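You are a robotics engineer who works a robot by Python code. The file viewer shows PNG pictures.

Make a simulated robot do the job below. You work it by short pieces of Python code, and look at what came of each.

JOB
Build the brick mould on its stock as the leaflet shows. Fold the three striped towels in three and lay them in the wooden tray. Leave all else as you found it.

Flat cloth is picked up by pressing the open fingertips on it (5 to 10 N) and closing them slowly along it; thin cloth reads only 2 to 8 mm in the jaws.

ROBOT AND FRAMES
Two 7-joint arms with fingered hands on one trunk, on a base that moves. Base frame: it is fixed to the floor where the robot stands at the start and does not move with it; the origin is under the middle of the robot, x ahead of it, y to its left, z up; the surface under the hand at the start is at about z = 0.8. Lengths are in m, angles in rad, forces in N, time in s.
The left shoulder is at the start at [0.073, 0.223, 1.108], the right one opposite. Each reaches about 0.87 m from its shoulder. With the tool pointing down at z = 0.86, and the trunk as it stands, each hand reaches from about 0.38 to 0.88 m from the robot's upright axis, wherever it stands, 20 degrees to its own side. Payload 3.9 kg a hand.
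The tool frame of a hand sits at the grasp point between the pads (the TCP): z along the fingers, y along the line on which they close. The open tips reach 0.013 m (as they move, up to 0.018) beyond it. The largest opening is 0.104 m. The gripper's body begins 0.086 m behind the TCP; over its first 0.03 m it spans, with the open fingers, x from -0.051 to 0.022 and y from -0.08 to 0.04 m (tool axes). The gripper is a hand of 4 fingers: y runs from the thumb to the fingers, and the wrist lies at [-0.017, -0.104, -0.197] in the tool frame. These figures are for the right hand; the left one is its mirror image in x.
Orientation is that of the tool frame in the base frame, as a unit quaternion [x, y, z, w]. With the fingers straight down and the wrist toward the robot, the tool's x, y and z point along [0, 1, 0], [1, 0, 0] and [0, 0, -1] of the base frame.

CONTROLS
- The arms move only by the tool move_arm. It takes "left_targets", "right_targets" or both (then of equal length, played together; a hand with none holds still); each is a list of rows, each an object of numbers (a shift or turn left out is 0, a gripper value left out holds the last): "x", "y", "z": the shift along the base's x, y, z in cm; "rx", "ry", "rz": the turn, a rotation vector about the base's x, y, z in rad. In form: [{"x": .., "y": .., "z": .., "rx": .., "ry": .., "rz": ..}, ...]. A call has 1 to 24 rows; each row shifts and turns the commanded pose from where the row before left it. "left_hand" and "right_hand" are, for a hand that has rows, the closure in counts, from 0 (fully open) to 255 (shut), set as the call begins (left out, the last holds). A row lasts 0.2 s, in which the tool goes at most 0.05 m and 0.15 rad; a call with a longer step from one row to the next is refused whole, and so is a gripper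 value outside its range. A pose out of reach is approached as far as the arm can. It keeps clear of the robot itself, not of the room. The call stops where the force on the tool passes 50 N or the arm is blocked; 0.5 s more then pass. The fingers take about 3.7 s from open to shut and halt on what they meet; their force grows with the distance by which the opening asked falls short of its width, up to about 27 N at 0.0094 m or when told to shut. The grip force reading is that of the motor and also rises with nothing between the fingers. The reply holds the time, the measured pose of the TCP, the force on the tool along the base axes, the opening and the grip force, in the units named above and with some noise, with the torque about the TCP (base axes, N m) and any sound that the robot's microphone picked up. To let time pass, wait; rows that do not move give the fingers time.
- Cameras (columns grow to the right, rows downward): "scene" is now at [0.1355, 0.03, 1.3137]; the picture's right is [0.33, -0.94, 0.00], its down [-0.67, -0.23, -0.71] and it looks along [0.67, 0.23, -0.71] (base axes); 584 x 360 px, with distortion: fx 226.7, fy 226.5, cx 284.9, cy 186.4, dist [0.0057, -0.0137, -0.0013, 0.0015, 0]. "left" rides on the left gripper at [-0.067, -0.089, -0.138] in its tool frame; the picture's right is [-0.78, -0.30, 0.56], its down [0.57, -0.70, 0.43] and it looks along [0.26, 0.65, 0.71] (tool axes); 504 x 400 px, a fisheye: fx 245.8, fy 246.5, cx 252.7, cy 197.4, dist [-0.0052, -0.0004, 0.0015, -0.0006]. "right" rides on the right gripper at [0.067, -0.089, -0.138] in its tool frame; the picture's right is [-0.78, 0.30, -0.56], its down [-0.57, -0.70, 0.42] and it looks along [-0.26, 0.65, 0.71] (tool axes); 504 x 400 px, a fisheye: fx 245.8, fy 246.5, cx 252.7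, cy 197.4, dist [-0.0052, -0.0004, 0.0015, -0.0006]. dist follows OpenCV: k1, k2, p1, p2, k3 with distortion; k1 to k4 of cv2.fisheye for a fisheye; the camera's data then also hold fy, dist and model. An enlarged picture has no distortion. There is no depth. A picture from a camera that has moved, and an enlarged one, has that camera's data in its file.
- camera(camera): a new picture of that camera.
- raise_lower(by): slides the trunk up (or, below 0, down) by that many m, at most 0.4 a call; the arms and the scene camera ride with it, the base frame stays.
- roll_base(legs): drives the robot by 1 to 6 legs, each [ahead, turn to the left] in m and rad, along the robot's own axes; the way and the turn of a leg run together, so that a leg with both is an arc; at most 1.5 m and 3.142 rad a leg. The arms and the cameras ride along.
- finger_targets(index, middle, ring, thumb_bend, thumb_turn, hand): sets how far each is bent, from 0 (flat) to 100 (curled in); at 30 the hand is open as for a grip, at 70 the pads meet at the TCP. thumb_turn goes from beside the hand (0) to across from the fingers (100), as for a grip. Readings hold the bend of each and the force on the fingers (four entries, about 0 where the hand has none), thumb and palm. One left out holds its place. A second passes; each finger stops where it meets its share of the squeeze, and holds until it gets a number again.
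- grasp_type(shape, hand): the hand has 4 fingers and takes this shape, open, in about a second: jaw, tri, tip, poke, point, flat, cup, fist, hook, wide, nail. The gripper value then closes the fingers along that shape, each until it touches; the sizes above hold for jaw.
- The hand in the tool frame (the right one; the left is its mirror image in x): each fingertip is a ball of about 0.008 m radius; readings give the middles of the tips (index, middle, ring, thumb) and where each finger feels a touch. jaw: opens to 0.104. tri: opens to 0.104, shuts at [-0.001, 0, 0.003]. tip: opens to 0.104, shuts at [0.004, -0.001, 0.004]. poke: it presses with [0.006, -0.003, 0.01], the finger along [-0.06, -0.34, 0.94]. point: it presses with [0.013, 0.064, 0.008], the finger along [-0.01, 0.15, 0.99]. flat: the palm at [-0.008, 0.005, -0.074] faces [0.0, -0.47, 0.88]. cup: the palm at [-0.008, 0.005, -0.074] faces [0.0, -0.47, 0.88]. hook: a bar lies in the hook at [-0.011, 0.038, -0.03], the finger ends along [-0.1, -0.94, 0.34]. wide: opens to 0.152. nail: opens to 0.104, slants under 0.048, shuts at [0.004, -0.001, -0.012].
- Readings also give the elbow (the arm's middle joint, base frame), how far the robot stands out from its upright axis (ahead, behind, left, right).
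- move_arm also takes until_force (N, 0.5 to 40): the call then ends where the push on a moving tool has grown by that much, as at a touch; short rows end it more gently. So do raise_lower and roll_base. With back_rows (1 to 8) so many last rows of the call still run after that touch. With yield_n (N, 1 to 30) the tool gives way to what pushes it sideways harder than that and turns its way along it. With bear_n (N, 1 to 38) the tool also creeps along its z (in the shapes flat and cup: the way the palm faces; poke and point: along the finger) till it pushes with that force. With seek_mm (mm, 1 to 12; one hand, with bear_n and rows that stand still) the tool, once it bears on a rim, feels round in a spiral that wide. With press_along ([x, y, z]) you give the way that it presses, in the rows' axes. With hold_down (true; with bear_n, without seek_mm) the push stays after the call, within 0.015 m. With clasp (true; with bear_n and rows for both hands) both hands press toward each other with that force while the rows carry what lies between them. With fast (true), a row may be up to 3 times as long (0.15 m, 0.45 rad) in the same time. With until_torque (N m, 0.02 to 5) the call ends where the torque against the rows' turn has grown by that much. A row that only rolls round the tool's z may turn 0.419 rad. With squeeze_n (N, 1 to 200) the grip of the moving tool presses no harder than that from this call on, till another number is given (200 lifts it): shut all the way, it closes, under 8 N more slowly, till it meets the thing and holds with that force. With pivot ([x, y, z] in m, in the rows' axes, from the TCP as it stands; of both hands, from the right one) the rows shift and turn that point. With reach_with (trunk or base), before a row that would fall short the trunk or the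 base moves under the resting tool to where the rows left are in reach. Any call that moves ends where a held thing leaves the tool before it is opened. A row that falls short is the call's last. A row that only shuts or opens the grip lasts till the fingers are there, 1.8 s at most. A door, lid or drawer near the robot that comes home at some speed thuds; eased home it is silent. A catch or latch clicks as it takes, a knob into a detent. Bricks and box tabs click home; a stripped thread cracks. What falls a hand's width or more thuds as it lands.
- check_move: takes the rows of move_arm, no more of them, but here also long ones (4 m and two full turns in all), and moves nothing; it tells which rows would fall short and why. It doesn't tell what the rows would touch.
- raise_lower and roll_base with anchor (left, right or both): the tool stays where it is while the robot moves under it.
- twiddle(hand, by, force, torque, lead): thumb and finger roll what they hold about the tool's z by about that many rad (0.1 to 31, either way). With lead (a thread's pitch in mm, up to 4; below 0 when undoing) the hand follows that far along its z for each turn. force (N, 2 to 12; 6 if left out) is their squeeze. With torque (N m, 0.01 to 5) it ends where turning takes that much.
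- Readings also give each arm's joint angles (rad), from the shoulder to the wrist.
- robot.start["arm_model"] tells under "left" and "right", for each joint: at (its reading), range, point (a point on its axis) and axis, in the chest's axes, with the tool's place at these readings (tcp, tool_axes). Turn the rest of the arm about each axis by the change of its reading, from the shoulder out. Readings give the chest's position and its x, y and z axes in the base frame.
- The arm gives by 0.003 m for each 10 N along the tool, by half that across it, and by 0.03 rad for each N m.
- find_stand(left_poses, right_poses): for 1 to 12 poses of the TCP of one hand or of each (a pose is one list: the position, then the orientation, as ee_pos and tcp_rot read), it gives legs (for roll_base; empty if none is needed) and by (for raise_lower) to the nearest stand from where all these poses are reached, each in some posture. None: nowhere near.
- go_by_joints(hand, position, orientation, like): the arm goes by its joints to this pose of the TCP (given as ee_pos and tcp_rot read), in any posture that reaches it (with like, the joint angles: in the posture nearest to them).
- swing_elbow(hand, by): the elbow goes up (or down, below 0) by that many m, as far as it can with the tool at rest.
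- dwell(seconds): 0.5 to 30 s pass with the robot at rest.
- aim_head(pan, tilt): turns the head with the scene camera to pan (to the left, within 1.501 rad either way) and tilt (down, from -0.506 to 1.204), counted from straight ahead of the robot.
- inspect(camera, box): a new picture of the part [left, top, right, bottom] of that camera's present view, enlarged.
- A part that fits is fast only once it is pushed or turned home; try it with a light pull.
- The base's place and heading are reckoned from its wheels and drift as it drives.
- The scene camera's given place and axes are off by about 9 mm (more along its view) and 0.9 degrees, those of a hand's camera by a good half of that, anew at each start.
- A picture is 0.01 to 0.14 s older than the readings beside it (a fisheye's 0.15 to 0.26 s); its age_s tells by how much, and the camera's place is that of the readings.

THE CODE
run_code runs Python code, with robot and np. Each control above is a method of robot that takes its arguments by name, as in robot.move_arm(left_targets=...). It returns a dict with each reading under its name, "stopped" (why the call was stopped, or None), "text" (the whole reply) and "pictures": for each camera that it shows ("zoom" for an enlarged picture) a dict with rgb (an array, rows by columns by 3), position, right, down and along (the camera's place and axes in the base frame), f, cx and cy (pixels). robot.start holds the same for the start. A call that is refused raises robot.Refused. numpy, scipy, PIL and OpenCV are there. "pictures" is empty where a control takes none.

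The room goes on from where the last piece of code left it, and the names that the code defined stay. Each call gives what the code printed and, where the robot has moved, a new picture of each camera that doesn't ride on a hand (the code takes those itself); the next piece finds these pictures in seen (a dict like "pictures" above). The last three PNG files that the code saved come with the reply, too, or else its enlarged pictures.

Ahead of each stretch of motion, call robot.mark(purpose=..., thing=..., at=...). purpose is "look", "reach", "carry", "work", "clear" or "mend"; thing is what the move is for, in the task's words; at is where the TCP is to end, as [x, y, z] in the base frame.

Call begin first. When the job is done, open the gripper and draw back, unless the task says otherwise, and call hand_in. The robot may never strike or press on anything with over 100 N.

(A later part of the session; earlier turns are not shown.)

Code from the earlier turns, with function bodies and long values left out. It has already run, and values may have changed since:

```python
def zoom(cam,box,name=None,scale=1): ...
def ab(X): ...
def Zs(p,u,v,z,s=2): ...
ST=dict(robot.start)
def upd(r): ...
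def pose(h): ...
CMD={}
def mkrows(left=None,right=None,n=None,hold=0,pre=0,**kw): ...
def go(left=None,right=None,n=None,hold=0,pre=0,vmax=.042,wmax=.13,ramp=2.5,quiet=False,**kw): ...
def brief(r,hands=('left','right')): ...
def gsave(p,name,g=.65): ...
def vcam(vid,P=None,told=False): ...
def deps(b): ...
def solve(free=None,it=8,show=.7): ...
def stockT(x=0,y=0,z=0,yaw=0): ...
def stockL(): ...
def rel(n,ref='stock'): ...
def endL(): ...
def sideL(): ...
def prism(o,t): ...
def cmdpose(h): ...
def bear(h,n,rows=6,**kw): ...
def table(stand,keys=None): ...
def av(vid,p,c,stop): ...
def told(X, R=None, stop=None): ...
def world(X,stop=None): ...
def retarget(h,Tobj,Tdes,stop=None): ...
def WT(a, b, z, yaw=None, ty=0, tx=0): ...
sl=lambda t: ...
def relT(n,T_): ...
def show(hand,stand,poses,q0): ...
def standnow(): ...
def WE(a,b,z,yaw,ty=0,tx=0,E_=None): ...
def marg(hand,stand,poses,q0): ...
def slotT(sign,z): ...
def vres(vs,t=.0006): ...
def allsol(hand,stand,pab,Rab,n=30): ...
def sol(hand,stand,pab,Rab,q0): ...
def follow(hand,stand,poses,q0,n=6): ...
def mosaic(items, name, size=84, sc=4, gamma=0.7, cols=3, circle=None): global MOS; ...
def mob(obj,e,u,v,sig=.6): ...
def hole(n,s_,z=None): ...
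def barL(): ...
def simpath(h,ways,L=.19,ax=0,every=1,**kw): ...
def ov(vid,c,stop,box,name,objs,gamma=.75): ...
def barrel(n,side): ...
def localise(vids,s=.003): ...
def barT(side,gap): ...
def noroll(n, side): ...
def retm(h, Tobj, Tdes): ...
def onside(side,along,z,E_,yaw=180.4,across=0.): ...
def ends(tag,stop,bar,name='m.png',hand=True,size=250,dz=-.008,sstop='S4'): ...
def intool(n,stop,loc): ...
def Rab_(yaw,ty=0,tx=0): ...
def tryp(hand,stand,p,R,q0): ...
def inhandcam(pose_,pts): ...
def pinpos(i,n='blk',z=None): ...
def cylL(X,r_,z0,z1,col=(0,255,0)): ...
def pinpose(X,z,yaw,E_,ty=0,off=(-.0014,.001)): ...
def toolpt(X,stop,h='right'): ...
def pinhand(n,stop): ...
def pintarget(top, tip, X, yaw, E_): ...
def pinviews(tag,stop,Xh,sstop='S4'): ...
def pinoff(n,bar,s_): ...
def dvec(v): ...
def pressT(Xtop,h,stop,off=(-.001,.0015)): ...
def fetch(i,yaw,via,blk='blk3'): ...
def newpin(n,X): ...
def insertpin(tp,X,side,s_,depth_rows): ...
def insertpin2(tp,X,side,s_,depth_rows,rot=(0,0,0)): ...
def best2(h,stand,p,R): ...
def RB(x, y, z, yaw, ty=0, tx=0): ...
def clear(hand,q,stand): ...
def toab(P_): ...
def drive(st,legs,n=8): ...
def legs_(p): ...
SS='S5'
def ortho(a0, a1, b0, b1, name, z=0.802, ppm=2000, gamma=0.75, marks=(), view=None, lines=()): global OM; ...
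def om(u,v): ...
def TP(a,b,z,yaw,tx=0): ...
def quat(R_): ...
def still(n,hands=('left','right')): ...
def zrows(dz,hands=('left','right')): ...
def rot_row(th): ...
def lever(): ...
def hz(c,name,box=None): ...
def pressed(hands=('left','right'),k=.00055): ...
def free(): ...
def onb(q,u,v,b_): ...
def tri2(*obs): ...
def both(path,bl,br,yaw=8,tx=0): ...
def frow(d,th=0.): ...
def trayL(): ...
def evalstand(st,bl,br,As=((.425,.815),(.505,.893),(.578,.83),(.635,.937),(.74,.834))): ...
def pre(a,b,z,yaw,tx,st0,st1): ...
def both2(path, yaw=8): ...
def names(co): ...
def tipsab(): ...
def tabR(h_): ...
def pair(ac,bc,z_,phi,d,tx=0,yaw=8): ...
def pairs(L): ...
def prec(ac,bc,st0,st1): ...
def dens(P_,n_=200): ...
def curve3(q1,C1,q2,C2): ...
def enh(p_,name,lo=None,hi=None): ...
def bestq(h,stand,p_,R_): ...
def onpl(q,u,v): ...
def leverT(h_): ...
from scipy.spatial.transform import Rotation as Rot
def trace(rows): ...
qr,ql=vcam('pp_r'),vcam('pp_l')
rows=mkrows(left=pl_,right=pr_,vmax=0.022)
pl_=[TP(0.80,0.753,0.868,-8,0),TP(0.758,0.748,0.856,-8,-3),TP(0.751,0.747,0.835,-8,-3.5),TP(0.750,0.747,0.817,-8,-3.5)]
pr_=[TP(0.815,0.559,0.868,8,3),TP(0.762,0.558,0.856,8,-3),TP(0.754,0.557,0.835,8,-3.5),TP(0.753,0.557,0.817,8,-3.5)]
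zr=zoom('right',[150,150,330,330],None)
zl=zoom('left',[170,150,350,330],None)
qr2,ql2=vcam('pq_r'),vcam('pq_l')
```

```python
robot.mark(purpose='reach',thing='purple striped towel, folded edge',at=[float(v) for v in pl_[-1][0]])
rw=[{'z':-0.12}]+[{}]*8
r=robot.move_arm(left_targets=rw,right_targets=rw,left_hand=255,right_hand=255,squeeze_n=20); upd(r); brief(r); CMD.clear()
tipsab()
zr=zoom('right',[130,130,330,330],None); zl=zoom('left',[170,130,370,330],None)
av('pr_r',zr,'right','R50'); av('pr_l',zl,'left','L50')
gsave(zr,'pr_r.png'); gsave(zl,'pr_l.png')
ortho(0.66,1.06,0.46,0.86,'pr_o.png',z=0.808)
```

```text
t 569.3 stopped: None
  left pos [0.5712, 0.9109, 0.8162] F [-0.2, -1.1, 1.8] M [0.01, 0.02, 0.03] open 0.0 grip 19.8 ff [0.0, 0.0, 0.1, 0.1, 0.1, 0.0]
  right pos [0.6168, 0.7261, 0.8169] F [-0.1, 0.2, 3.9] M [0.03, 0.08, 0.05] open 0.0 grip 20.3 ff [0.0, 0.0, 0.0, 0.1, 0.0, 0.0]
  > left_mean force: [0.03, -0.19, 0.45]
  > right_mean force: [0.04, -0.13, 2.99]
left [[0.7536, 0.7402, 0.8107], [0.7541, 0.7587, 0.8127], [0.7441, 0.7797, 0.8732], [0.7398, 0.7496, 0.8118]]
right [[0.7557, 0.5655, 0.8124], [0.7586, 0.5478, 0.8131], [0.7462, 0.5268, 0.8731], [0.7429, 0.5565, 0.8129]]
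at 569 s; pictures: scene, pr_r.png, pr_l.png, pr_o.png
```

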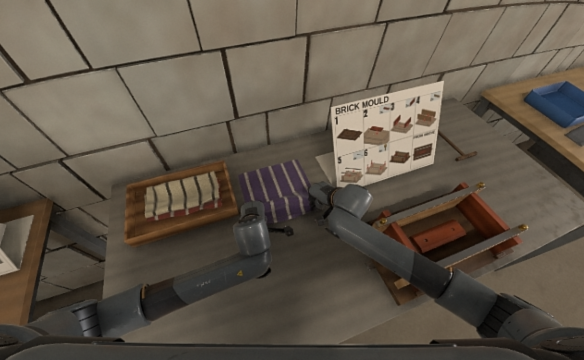

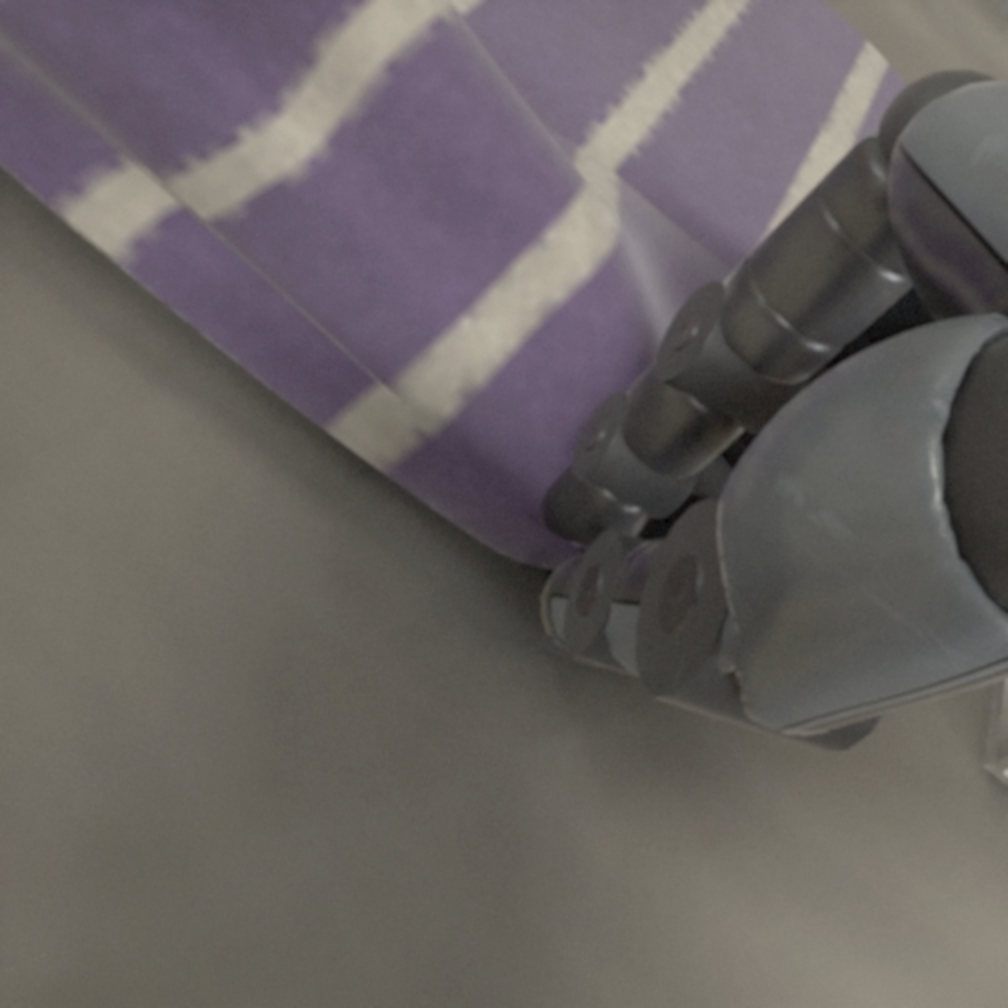

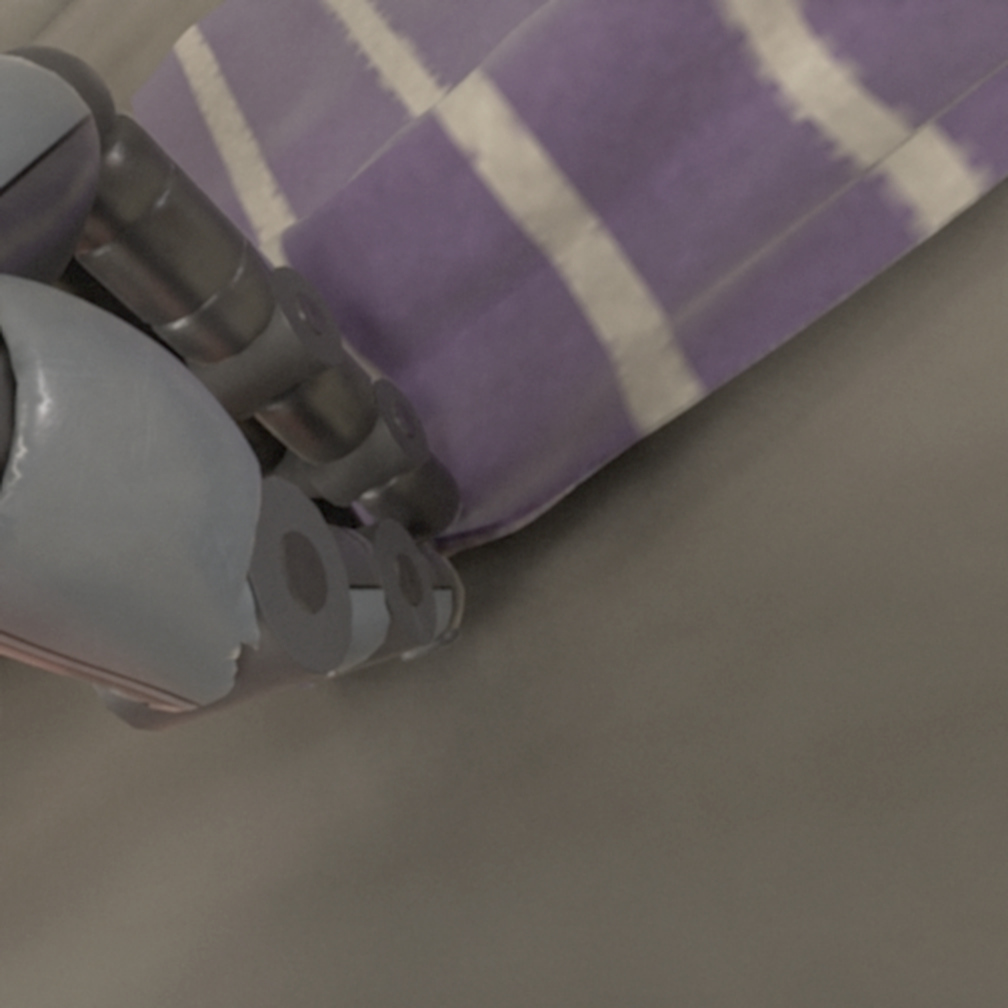

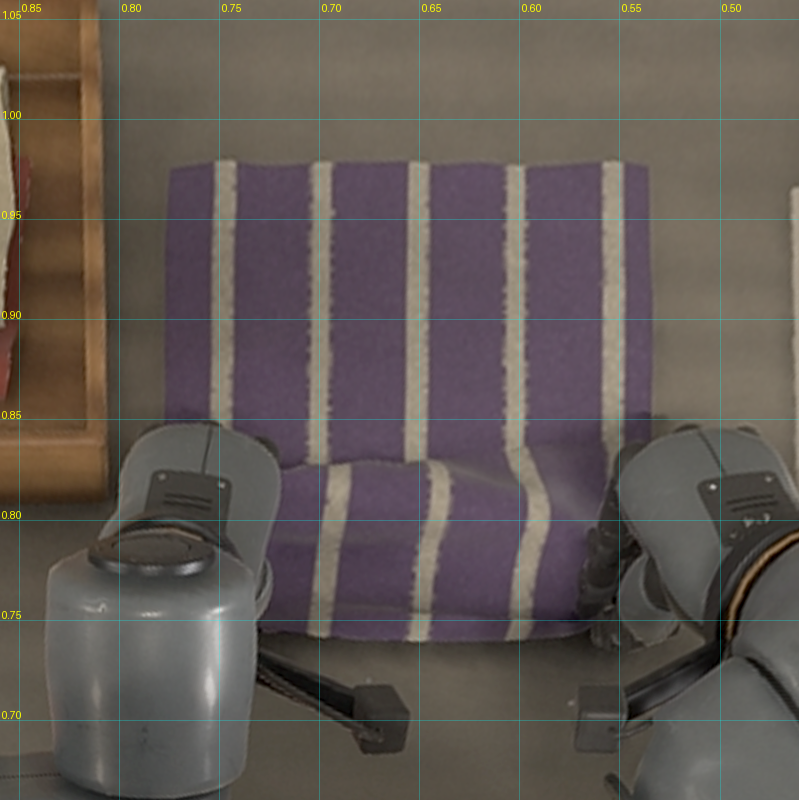

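```python
lift=[(0.752,0.85,0.747,0.557),(0.80,0.96,0.747,0.557),(0.85,1.07,0.755,0.565),(0.89,1.125,0.82,0.63),(0.97,1.13,1.0,0.81),(1.0,1.10,1.066,0.876)]
lay=[(1.0,1.081),(.968,1.065),(.915,1.02),(.866,.973),(.897,.961),(.938,.92),(.974,.865),(0.95,0.95)]
pw=both2(lift+[(a_,z_,1.066,0.876) for a_,z_ in lay])
print('LEFT'); simpath('left',pw['left'],L=0.0,every=3)
print('RIGHT'); simpath('right',pw['right'],L=0.0,every=3)
pw2=both2([(0.752,0.85,0.747,0.557),(0.85,1.07,0.755,0.565),(1.0,1.11,1.066,0.876),(.866,.973,1.066,0.876),(.974,.865,1.066,0.876)])
def longrows(h,ways):
    p_,R_=pose(h); out=[]
    for w in ways:
        d=(np.array(w[0])-p_)*100; rv=Rot.from_matrix(np.array(w[1])@R_.T).as_rotvec()
        out.append(dict(x=float(d[0]),y=float(d[1]),z=float(d[2]),rx=float(rv[0]),ry=float(rv[1]),rz=float(rv[2]))); p_,R_=np.array(w[0]),np.array(w[1])
    return out
print(robot.check_move(left_targets=longrows('left',pw['left']),right_targets=longrows('right',pw['right']))['text'])
```

```text
LEFT
rows 29
[0.75  0.748 0.829] leaf 0.288 m 0.63 [0.263 0.285 0.04 ] e 0.000 [ 0.16  0.51 -1.04  1.89 -0.28 -1.35  1.39]
[0.786 0.746 0.932] leaf 0.290 m 0.43 [0.264 0.248 0.144] e 0.000 [ 0.2   0.4  -0.81  2.05 -0.15 -1.58  1.1 ]
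[0.836 0.75  1.041] leaf 0.297 m 0.20 [0.269 0.198 0.181] e 0.000 [ 0.42  0.37 -0.62  2.09  0.04 -1.8   0.96]
[0.886 0.813 1.124] leaf 0.358 m 0.31 [0.338 0.148 0.331] e 0.000 [ 0.74  1.02 -0.67  2.21  0.71 -1.66  1.24]
[0.937 0.923 1.129] leaf 0.465 m 0.33 [0.444 0.097 0.342] e 0.000 [ 0.73  1.51 -0.71  2.18  1.   -1.24  1.15]
[0.985 1.033 1.124] leaf 0.576 m 0.52 [0.535 0.049 0.336] e 0.000 [ 0.6   1.71 -0.66  2.    1.2  -0.96  0.89]
[0.952 1.066 1.053] leaf 0.604 m 0.43 [0.549 0.082 0.266] e 0.000 [ 0.34  1.84 -0.69  2.08  1.04 -0.69  1.04]
[0.867 1.066 0.971] leaf 0.604 m 0.29 [0.553 0.167 0.183] e 0.000 [ 0.06  1.95 -0.8   2.23  0.4  -0.5   1.63]
[0.956 1.066 0.894] leaf 0.614 m 0.71 [0.531 0.078 0.107] e 0.000 [ 0.23  1.42 -0.8   1.81  0.59 -0.62  1.13]
[0.954 1.066 0.938] leaf 0.610 m 0.61 [0.533 0.079 0.15 ] e 0.000 [ 0.22  1.53 -0.74  1.91  0.69 -0.66  1.11]
[0.95  1.066 0.95 ] leaf 0.609 m 0.57 [0.535 0.084 0.162] e 0.000 [ 0.21  1.57 -0.72  1.94  0.71 -0.66  1.12]
RIGHT
rows 29
[0.752 0.557 0.83 ] leaf 0.102 m 0.67 [0.058 0.283 0.041] e 0.000 [ 0.22  0.69 -0.83  1.85  0.28 -0.85  0.55]
[0.785 0.557 0.932] leaf 0.111 m 0.53 [0.065 0.249 0.144] e 0.000 [ 0.43  0.77 -0.8   1.98  0.51 -1.09  0.57]
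[0.836 0.56  1.042] leaf 0.121 m 0.56 [0.074 0.197 0.254] e 0.000 [ 0.77  0.84 -0.83  1.96  0.78 -1.21  0.64]
[0.886 0.623 1.124] leaf 0.177 m 0.70 [0.148 0.147 0.336] e 0.000 [ 1.18  0.77 -1.02  1.81  0.96 -1.24  0.78]
[0.937 0.733 1.129] leaf 0.278 m 0.83 [0.253 0.097 0.342] e 0.000 [ 1.44  0.48 -1.22  1.51  1.   -1.18  0.92]
[0.985 0.843 1.124] leaf 0.389 m 0.46 [0.346 0.049 0.336] e 0.000 [ 1.64  0.06 -1.31  0.98  1.11 -1.07  0.88]
[0.952 0.876 1.053] leaf 0.415 m 0.45 [0.336 0.082 0.266] e 0.000 [ 1.56  0.04 -1.45  1.1   0.99 -1.02  1.09]
[0.867 0.876 0.971] leaf 0.414 m 0.56 [0.316 0.166 0.183] e 0.000 [ 1.31  0.16 -1.51  1.45  0.66 -1.11  1.33]
[0.956 0.876 0.894] leaf 0.428 m 0.14 [0.32  0.078 0.107] e 0.000 [ 1.29 -0.27 -1.57  0.58  0.87 -0.73  1.01]
[0.954 0.876 0.938] leaf 0.423 m 0.02 [ 0.267 -0.002  0.236] e 0.188 [ 1.59 -0.38 -1.3   0.05  1.41 -0.64  0.23]
[0.95  0.876 0.95 ] leaf 0.421 m 0.02 [0.63  0.427 0.525] e 1.384 [ 2.95 -0.38 -0.37  0.05  2.34 -1.05 -1.13]
right hand would fall short: row 13 (row 13: the arm would meet the robot's body; short by 0.033 m and 0.0 rad; another posture of the arm reaches the last pose; with reach_with the robot looks for a place from which the rows are in reach)
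left fingertips at the last pose, as now bent (base frame): [[0.698, 1.259, 0.944], [0.695, 1.277, 0.945], [0.684, 1.295, 1.006], [0.683, 1.265, 0.945]]
right fingertips at the last pose, as now bent (base frame): [[0.738, 1.088, 0.943], [0.745, 1.071, 0.945], [0.741, 1.05, 1.007], [0.729, 1.076, 0.945]]
at 569 s; pictures: scene
```

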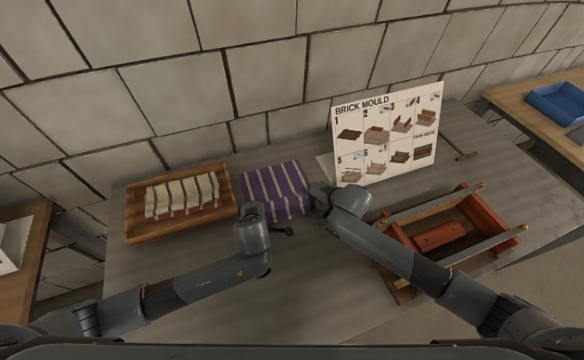

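```python
pw=both2([(0.752,0.83,0.747,0.557,-3),(0.762,0.865,0.747,0.557,-1)])
robot.mark(purpose='carry',thing='purple striped towel',at=[float(v) for v in pw['left'][-1][0]])
r=go(vmax=0.014,**pw)
tipsab()
zr=zoom('right',[70,90,370,390],None); zl=zoom('left',[130,90,430,390],None)
av('ps_r',zr,'right','R50'); av('ps_l',zl,'left','L50')
gsave(zr,'ps_r.png'); gsave(zl,'ps_l.png')
```

```text
t 571.1 stopped: None
  left pos [0.584, 0.9118, 0.8641] F [0.1, -0.8, 0.0] M [0.0, -0.02, 0.01] open 0.0 grip 19.8 ff [0.2, 0.0, 0.1, 0.0, 0.0, 0.0]
  right pos [0.6266, 0.7261, 0.8634] F [-0.1, 0.6, 0.0] M [0.02, 0.04, 0.02] open 0.0 grip 20.0 ff [0.0, 0.1, 0.0, 0.0, 0.0, 0.0]
left [[0.7649, 0.7387, 0.8605], [0.7654, 0.7568, 0.8598], [0.7611, 0.7773, 0.9276], [0.7536, 0.749, 0.8588]]
right [[0.7658, 0.5631, 0.8586], [0.768, 0.5455, 0.8595], [0.7608, 0.5259, 0.9284], [0.7539, 0.5543, 0.8596]]
at 571 s; pictures: scene, ps_r.png, ps_l.png
```

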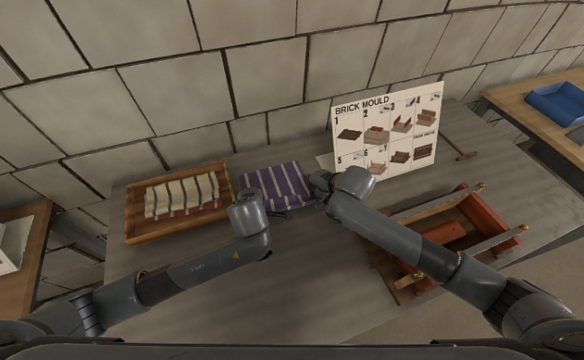

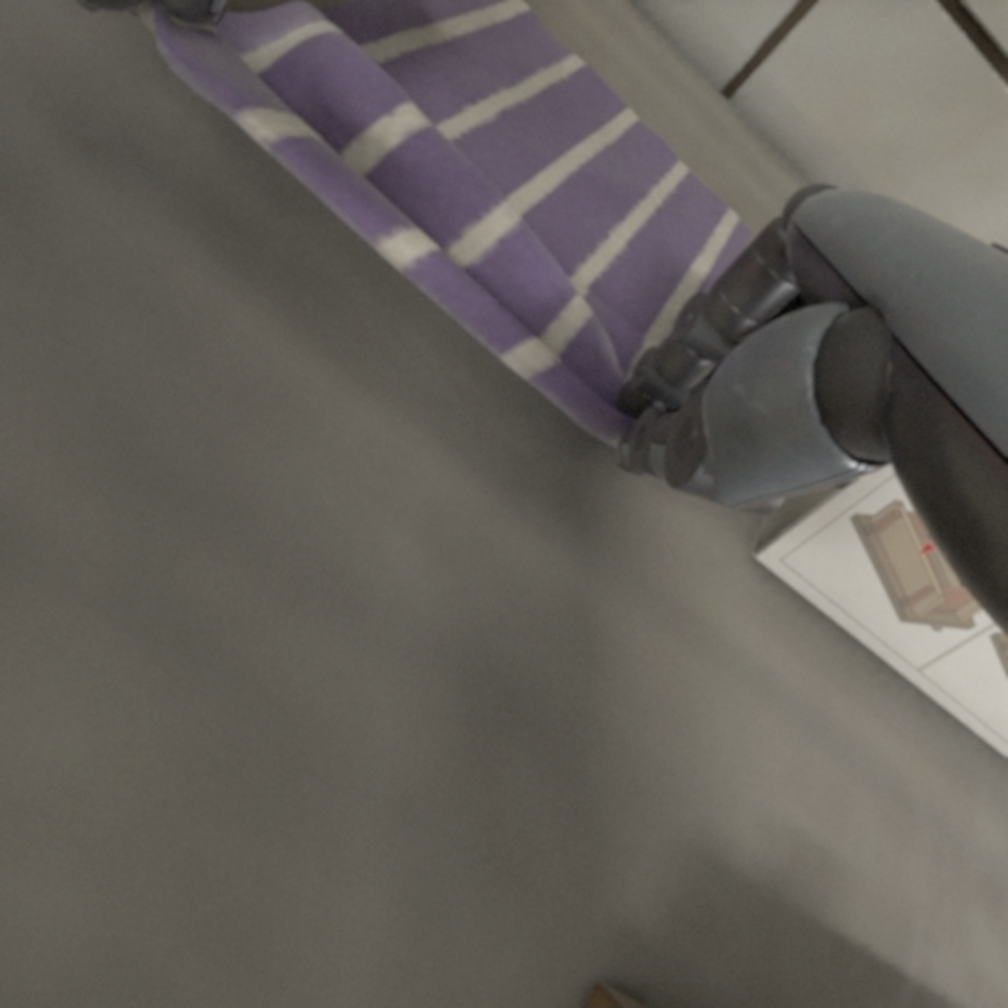

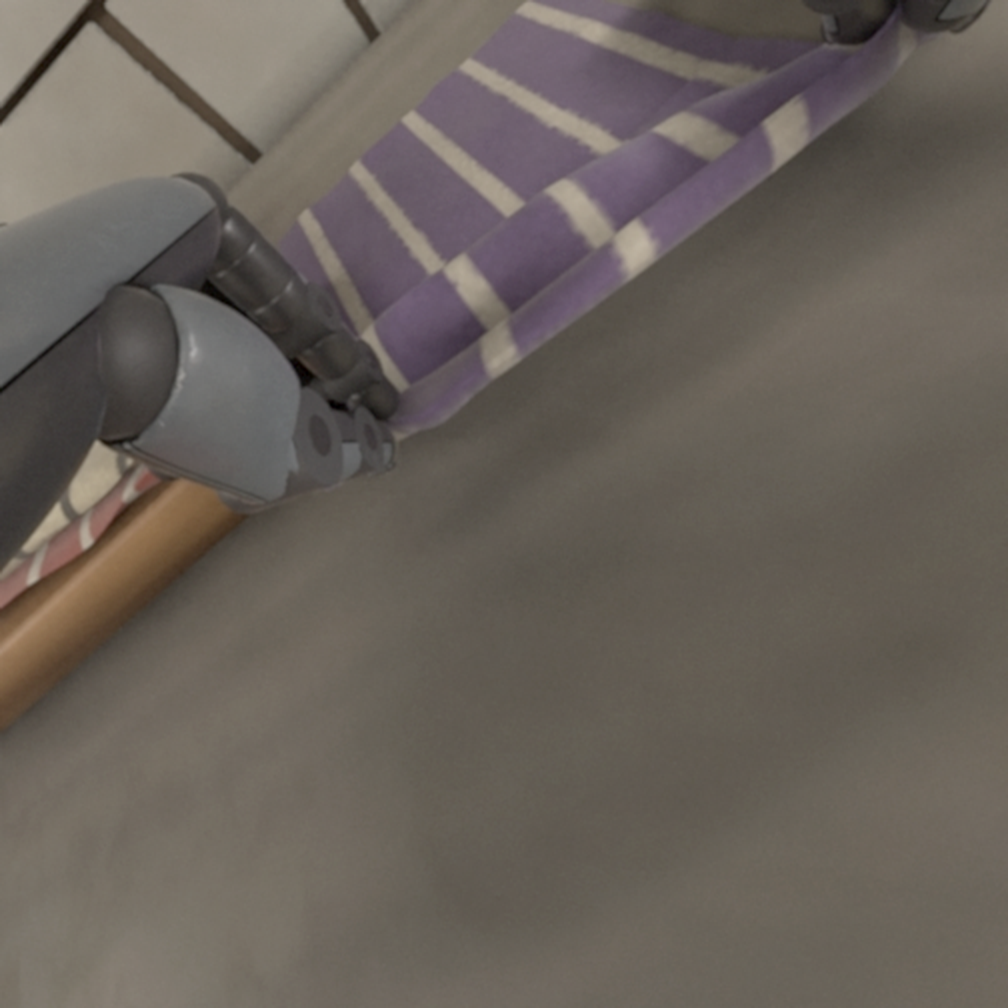

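```python
hs=0.0935
pw=pairs([(0.80,0.652,0.955,0,hs,0),(0.845,0.655,1.045,-6,hs,0),(0.88,0.662,1.10,-19,hs,0),(0.892,0.667,1.128,-28,hs,0)])
rows=mkrows(vmax=0.028,wmax=0.09,**pw); print(len(rows['left_targets']))
ck=robot.check_move(**rows)['text']; print(ck.split('\n')[0])
simpath('left',pw['left'],L=0.0,every=3); simpath('right',pw['right'],L=0.0,every=3)
if ck.startswith('every row'):
    robot.mark(purpose='carry',thing='purple striped towel',at=[float(v) for v in pw['left'][-1][0]])
    r=go(vmax=0.028,wmax=0.09,**pw)
    tipsab()
    zr=zoom('right',[70,90,370,390],None); zl=zoom('left',[130,90,430,390],None); zs=zoom('scene',[190,50,370,220],None)
    av('pt_r',zr,'right','R50'); av('pt_l',zl,'left','L50'); av('pt_s',zs,'scene',SS)
    gsave(zr,'pt_r.png'); gsave(zl,'pt_l.png'); gsave(zs,'pt_s.png')
```

```text
14
every row is in reach
rows 10
[0.766 0.747 0.877] leaf 0.288 m 0.52 [0.263 0.268 0.089] e 0.000 [ 0.22  0.53 -0.98  1.99 -0.16 -1.46  1.32]
[0.813 0.746 0.979] leaf 0.290 m 0.35 [0.262 0.22  0.18 ] e 0.000 [ 0.35  0.48 -0.77  2.09  0.02 -1.65  1.1 ]
[0.887 0.75  1.077] leaf 0.291 m 0.44 [0.259 0.142 0.29 ] e 0.000 [ 0.73  0.84 -0.75  2.08  0.6  -1.52  1.04]
[0.936 0.75  1.128] leaf 0.294 m 0.57 [0.265 0.09  0.34 ] e 0.000 [ 1.03  1.06 -0.89  1.94  1.01 -1.23  0.79]
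rows 10
[0.767 0.557 0.877] leaf 0.106 m 0.59 [0.06  0.267 0.088] e 0.000 [ 0.31  0.73 -0.82  1.92  0.38 -0.97  0.56]
[0.808 0.559 0.975] leaf 0.114 m 0.54 [0.067 0.226 0.188] e 0.000 [ 0.56  0.78 -0.8   1.98  0.59 -1.16  0.62]
[0.846 0.568 1.08 ] leaf 0.134 m 0.54 [0.084 0.192 0.292] e 0.000 [ 0.93  0.85 -0.92  1.97  0.74 -1.35  0.97]
[0.848 0.584 1.128] leaf 0.161 m 0.52 [0.122 0.19  0.34 ] e 0.000 [ 1.31  0.94 -1.21  1.99  0.9  -1.41  1.39]
t 576.9 stopped: None
  left pos [0.7524, 0.9538, 1.1275] F [-0.9, -2.6, -0.3] M [-0.05, -0.04, 0.06] open 0.0 grip 20.0 ff [0.1, 0.1, 0.1, 0.0, 0.0, 0.1]
  right pos [0.7044, 0.7727, 1.1273] F [1.6, 1.8, 1.6] M [0.13, 0.25, 0.08] open 0.0 grip 20.7 ff [0.1, 0.1, 0.0, 0.0, 0.0, 0.0]
left [[0.9313, 0.7437, 1.1243], [0.9434, 0.7568, 1.1231], [0.9505, 0.7766, 1.191], [0.9285, 0.7555, 1.1244]]
right [[0.8539, 0.5886, 1.1224], [0.8488, 0.5715, 1.1234], [0.8344, 0.5572, 1.1924], [0.8404, 0.5858, 1.1236]]
at 577 s; pictures: scene, pt_r.png, pt_l.png, pt_s.png
```

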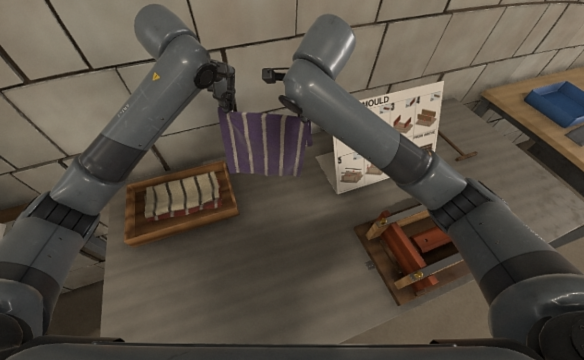

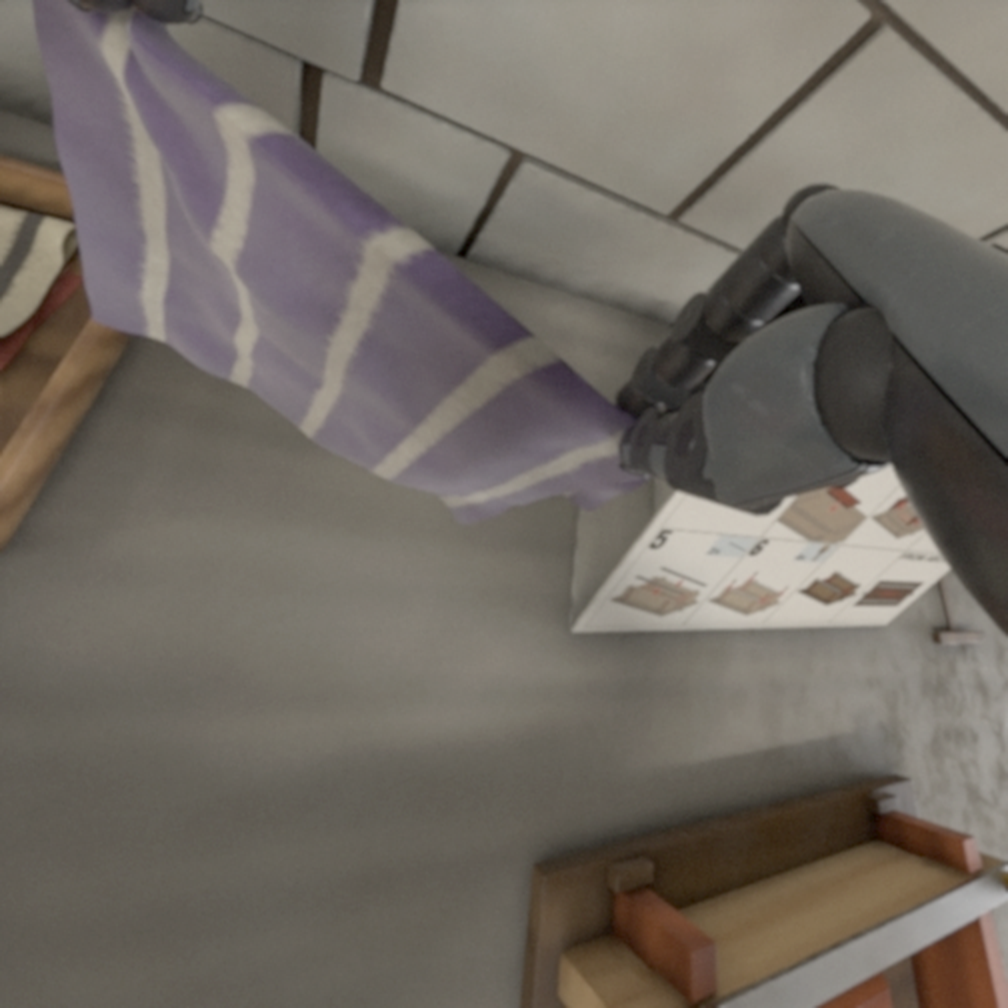

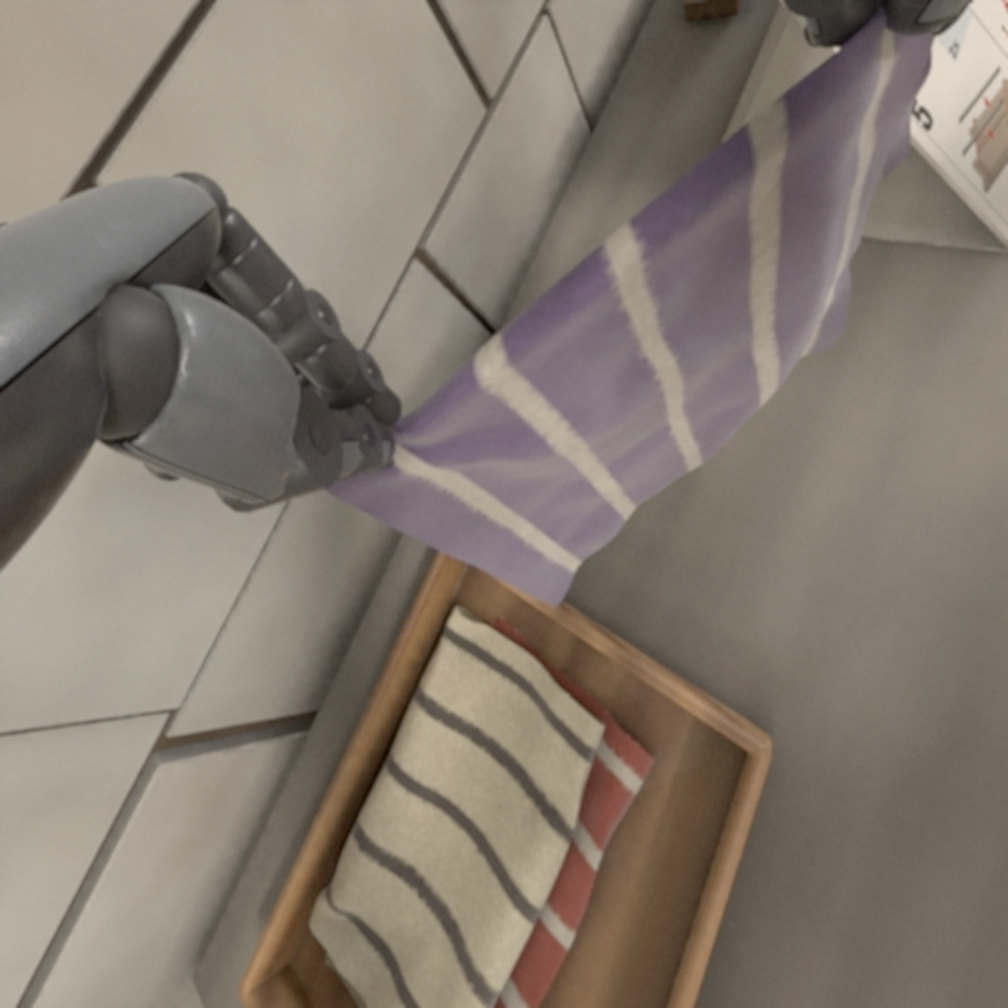

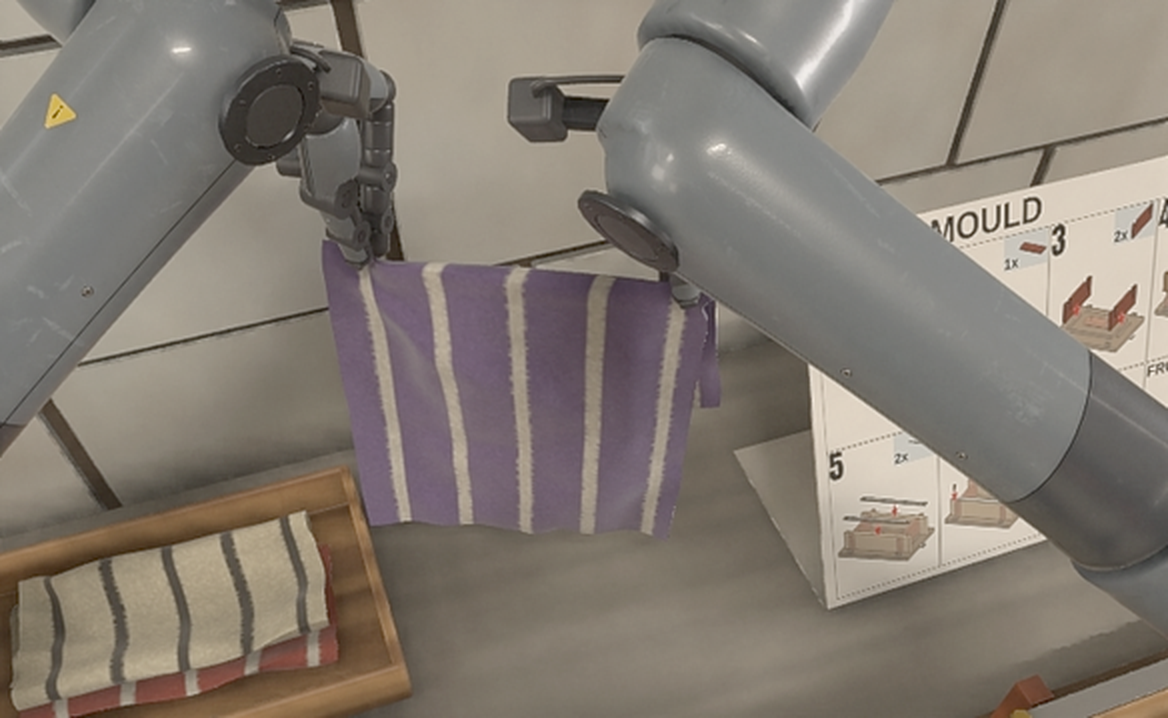

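```python
qr,qs,ql=vcam('pt_r'),vcam('pt_s'),vcam('pt_l')
print('cornerL',tri2((qs,369,526),(ql,560,603),(qr,95,322)))
print('s1',tri2((qs,404,521),(ql,578,565),(qr,157,340)))
print('s2',tri2((qs,466,524),(ql,628,514),(qr,240,384)))
print('s3',tri2((qs,526,532),(ql,695,466),(qr,308,435)))
print('s4',tri2((qs,589,533),(ql,766,402),(qr,383,476)))
print('s5',tri2((qs,648,532),(qr,450,503)))
print('cornerR',tri2((qs,667,538),(qr,462,524),(ql,836,342)))
print('flap corner R',tri2((qs,719,406),(qr,583,510)),tri2((qs,719,406),(ql,910,155)))
print('top s2',tri2((qs,433,264),(ql,488,345)),'s3',tri2((qs,519,268),(ql,620,232)),'s4',tri2((qs,603,277),(ql,768,112)))
print(ST['stands out'],ab(world(np.array(ST['left_elbow']))),ab(world(np.array(ST['right_elbow']))))
```

```text
cornerL (array([0.9233, 0.7997, 0.8861]), np.float64(0.0042))
s1 (array([0.9221, 0.7732, 0.8828]), np.float64(0.003))
s2 (array([0.9072, 0.7283, 0.8782]), np.float64(0.0017))
s3 (array([0.8827, 0.6845, 0.8802]), np.float64(0.0024))
s4 (array([0.8609, 0.6369, 0.8888]), np.float64(0.005))
s5 (array([0.8543, 0.5916, 0.8752]), np.float64(0.0022))
cornerR (array([0.8397, 0.5818, 0.8816]), np.float64(0.0018))
flap corner R (array([0.8346, 0.5565, 1.0213]), np.float64(0.0007)) (array([0.832 , 0.5573, 1.0243]), np.float64(0.0002))
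top s2 (array([0.9035, 0.7164, 1.1277]), np.float64(0.0038)) s3 (array([0.88  , 0.6723, 1.1305]), np.float64(0.0021)) s4 (array([0.8582, 0.6289, 1.1287]), np.float64(0.0014))
[0.68, 0.24, 0.44, 0.38] [0.6935 1.0772 1.1491] [0.4976 0.4299 1.1471]
at 577 s; pictures: none, as the robot has not moved
```

```python
robot.mark(purpose='carry',thing='purple striped towel, to the wooden tray',at=[float(v) for v in TP(0.90,1.058,1.128,-8)[0]])
r=robot.roll_base(legs=[[0.0,float(np.radians(28))]]); upd(r); CMD.clear(); brief(r)
print(standnow()); tipsab()
zr=zoom('right',[70,90,370,390],None); zl=zoom('left',[130,90,430,390],None); zs=zoom('scene',[190,50,390,240],None)
av('pu_r',zr,'right','R50'); av('pu_l',zl,'left','L50'); av('pu_s',zs,'scene',SS)
gsave(zr,'pu_r.png'); gsave(zl,'pu_l.png'); gsave(zs,'pu_s.png')
```

```text
t 579.6 stopped: None
  left pos [0.6471, 1.2435, 1.1269] F [0.4, -2.8, -0.5] M [-0.04, -0.07, 0.04] open 0.0 grip 20.5 ff [0.0, 0.0, 0.0, 0.1, 0.0, 0.1]
  right pos [0.6886, 1.0608, 1.1265] F [0.4, 2.2, 1.5] M [0.05, 0.25, 0.09] open 0.0 grip 19.6 ff [0.0, 0.1, 0.0, 0.1, 0.1, 0.0]
(np.float64(0.2984193118994072), np.float64(0.826661324311604), np.float64(8.506394167688379), 0.18280000000000007)
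left [[0.8991, 1.0474, 1.1239], [0.9026, 1.0653, 1.1225], [0.8994, 1.086, 1.1904], [0.8914, 1.0576, 1.1236]]
right [[0.9023, 0.8754, 1.1218], [0.9055, 0.8576, 1.1236], [0.8987, 0.838, 1.1917], [0.8907, 0.8659, 1.1228]]
at 580 s; pictures: scene, pu_r.png, pu_l.png, pu_s.png
```

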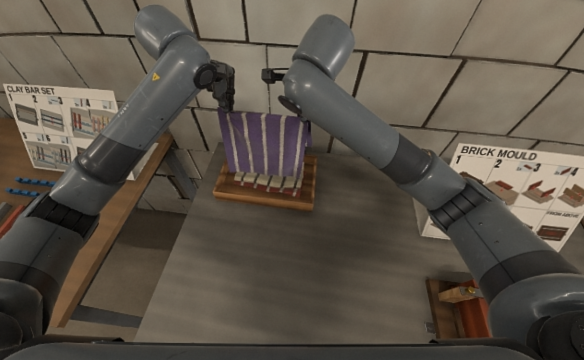

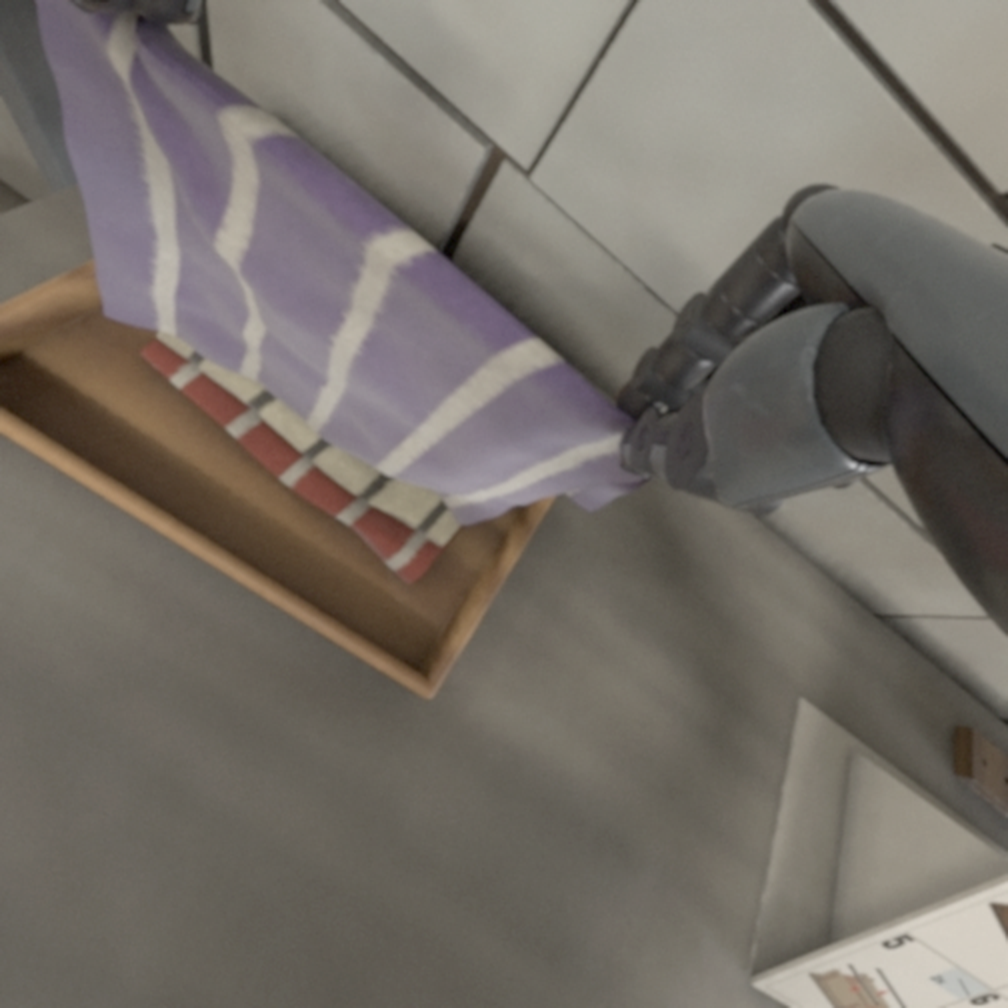

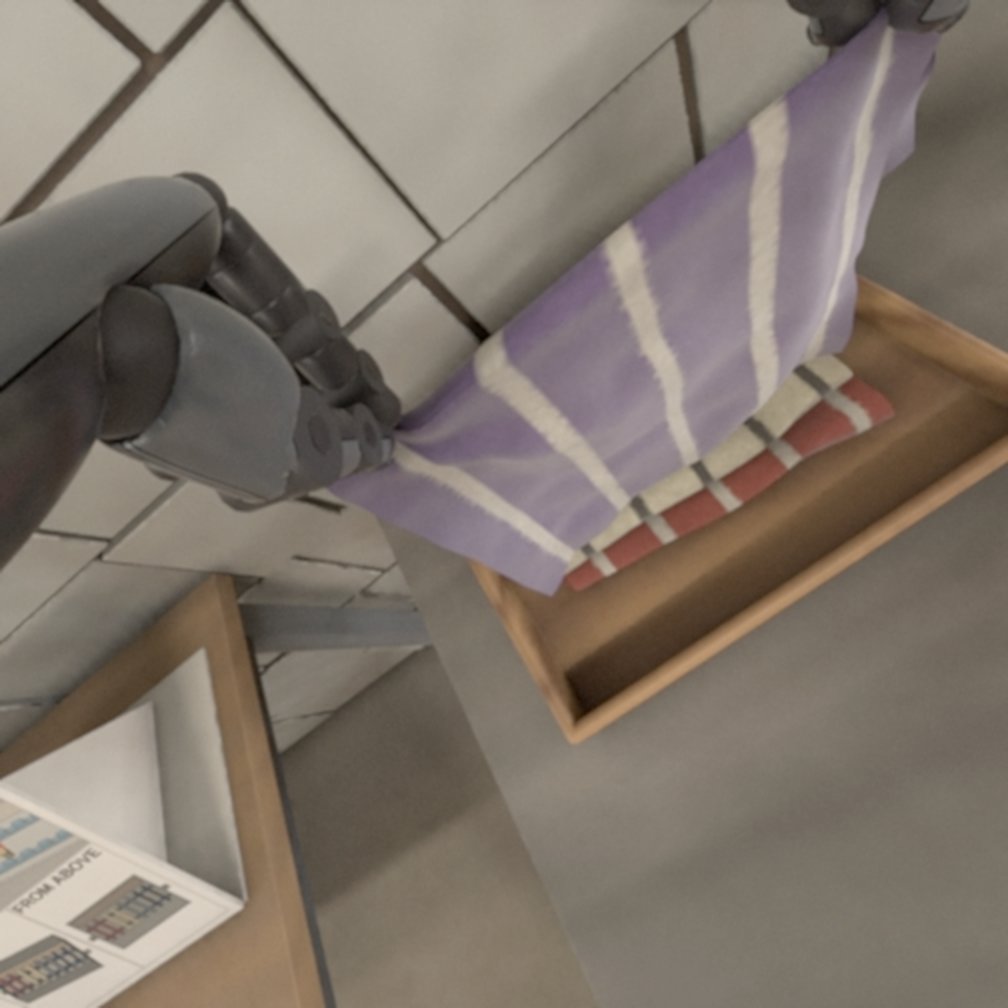

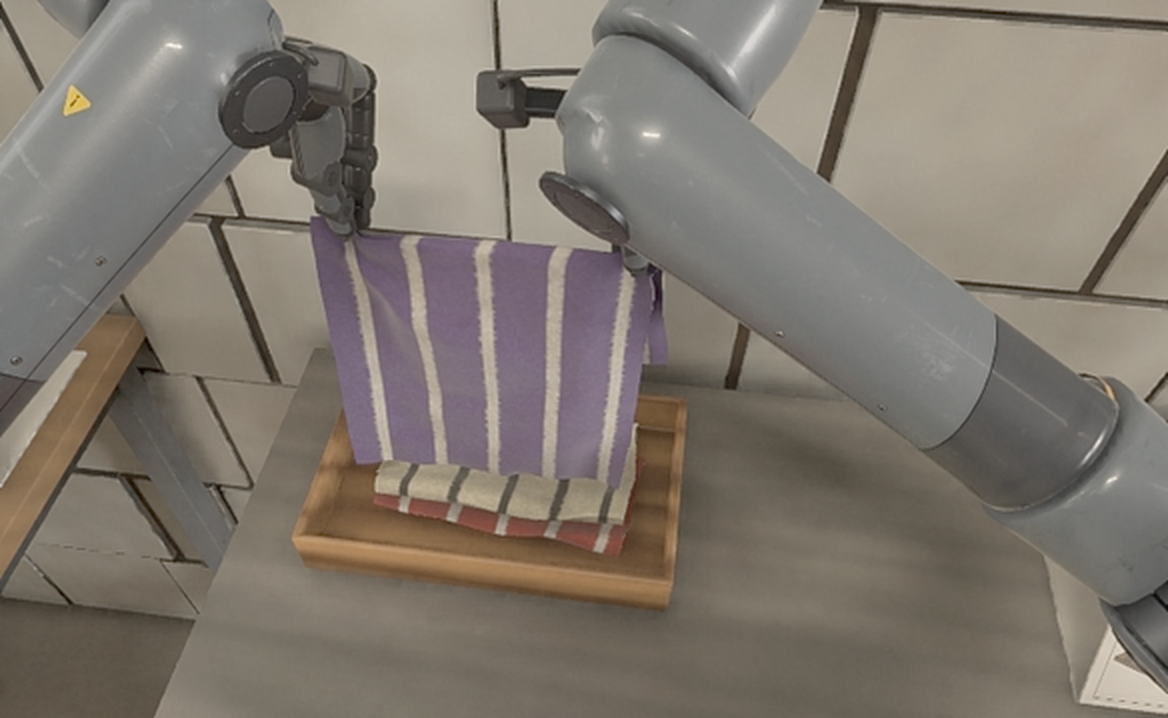

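```python
qr,qs,ql=vcam('pu_r'),vcam('pu_s'),vcam('pu_l')
print('tray near-right rim',tri2((qs,671,584),(qr,431,697)),np.round(ab(Zs(qs,671,584,0.849)),4),np.round(ab(Zs(qr,431,697,0.849)),4))
print('tray near-left rim',tri2((qs,293,538),(ql,574,742)),np.round(ab(Zs(qs,293,538,0.849)),4))
print('tray far-right rim',np.round(ab(Zs(qs,687,398,0.849)),4))
print('yellow near edge')
for nm,s_,l_,r_ in (('s1',(403,492),(587,552),(192,358)),('s2',(453,500),(645,517),(254,405)),('s3',(505,511),(706,480),(310,455)),('s4',(556,519),(772,440),(366,500)),('s5',(612,521),(826,392),(424,528))):
    print(nm,tri2((qs,*s_),(ql,*l_),(qr,*r_)))
print('purple hem')
for nm,s_,l_,r_ in (('cL',(356,463),(555,596),(106,316)),('s1',(387,460),(574,560),(168,335)),('s2',(441,463),(626,506),(251,379)),('s3',(493,473),(692,462),(314,430)),('s4',(548,477),(767,402),(387,476)),('cR',(617,488),(842,348),(463,526))):
    print(nm,tri2((qs,*s_),(ql,*l_),(qr,*r_)))
print('s5',tri2((qs,601,480),(qr,450,503)))
```

```text
tray near-right rim (array([0.8124, 0.8077, 0.8517]), np.float64(0.0004)) [0.8139 0.808  0.849 ] [0.8126 0.8066 0.849 ]
tray near-left rim (array([0.8056, 1.1378, 0.8563]), np.float64(0.0019)) [0.8098 1.1433 0.849 ]
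tray far-right rim [1.0311 0.81   0.849 ]
yellow near edge
s1 (array([0.8902, 1.0673, 0.827 ]), np.float64(0.0019))
s2 (array([0.888 , 1.0181, 0.8272]), np.float64(0.0025))
s3 (array([0.8849, 0.9683, 0.8237]), np.float64(0.0013))
s4 (array([0.8816, 0.9187, 0.826 ]), np.float64(0.0014))
s5 (array([0.8888, 0.8701, 0.8215]), np.float64(0.0034))
purple hem
cL (array([0.8693, 1.0913, 0.8917]), np.float64(0.0033))
s1 (array([0.8804, 1.0679, 0.8863]), np.float64(0.0027))
s2 (array([0.8883, 1.0209, 0.8819]), np.float64(0.0026))
s3 (array([0.8863, 0.9727, 0.8806]), np.float64(0.0032))
s4 (array([0.8863, 0.9202, 0.8887]), np.float64(0.0065))
cR (array([0.8914, 0.8613, 0.8755]), np.float64(0.0045))
s5 (array([0.9023, 0.8774, 0.8685]), np.float64(0.0032))
at 580 s; pictures: none, as the robot has not moved
```

```python
qs0,ql0=vcam('pt_s'),vcam('pt_l')
S={'s5':([(284,516),(291,540),(297,570),(301,600),(304,632)],[(447,632),(480,655),(520,680),(555,722),(592,756)]),
's4':([(225,532),(232,560),(239,590),(244,620),(246,652)],[(420,698),(460,724),(500,757),(535,800),(570,836)]),
's3':([(168,548),(172,575),(181,605),(185,640),(183,672)],[(392,765),(425,798),(470,832),(500,882),(535,916)]),
's2':([(104,560),(110,585),(120,612),(122,645),(116,682)],[(358,830),(385,858),(425,893),(452,955),(492,1003)])}
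for k,(a_,b_) in S.items(): print(k,curve3(qs0,a_,ql0,b_))
```

```text
s5 [([0.997, 0.87, 0.84], 0.0018), ([0.988, 0.874, 0.818], 0.0), ([0.971, 0.876, 0.797], 0.0001), ([0.964, 0.883, 0.763], 0.0001), ([0.899, 0.879, 0.805], 0.0)]
s4 [([0.995, 0.92, 0.84], 0.002), ([0.989, 0.926, 0.811], 0.0001), ([0.967, 0.927, 0.796], 0.0001), ([0.942, 0.929, 0.786], 0.0), ([0.897, 0.928, 0.803], 0.0)]
s3 [([0.992, 0.967, 0.841], 0.0014), ([0.976, 0.972, 0.828], 0.0), ([0.949, 0.97, 0.819], 0.0), ([0.901, 0.964, 0.836], 0.0), ([0.889, 0.976, 0.811], 0.0)]
s2 [([0.996, 1.018, 0.841], 0.0025), ([0.984, 1.022, 0.826], 0.0), ([0.956, 1.017, 0.822], 0.0001), ([0.9, 1.006, 0.853], 0.0), ([0.889, 1.023, 0.823], 0.0)]
at 580 s; pictures: none, as the robot has not moved
```

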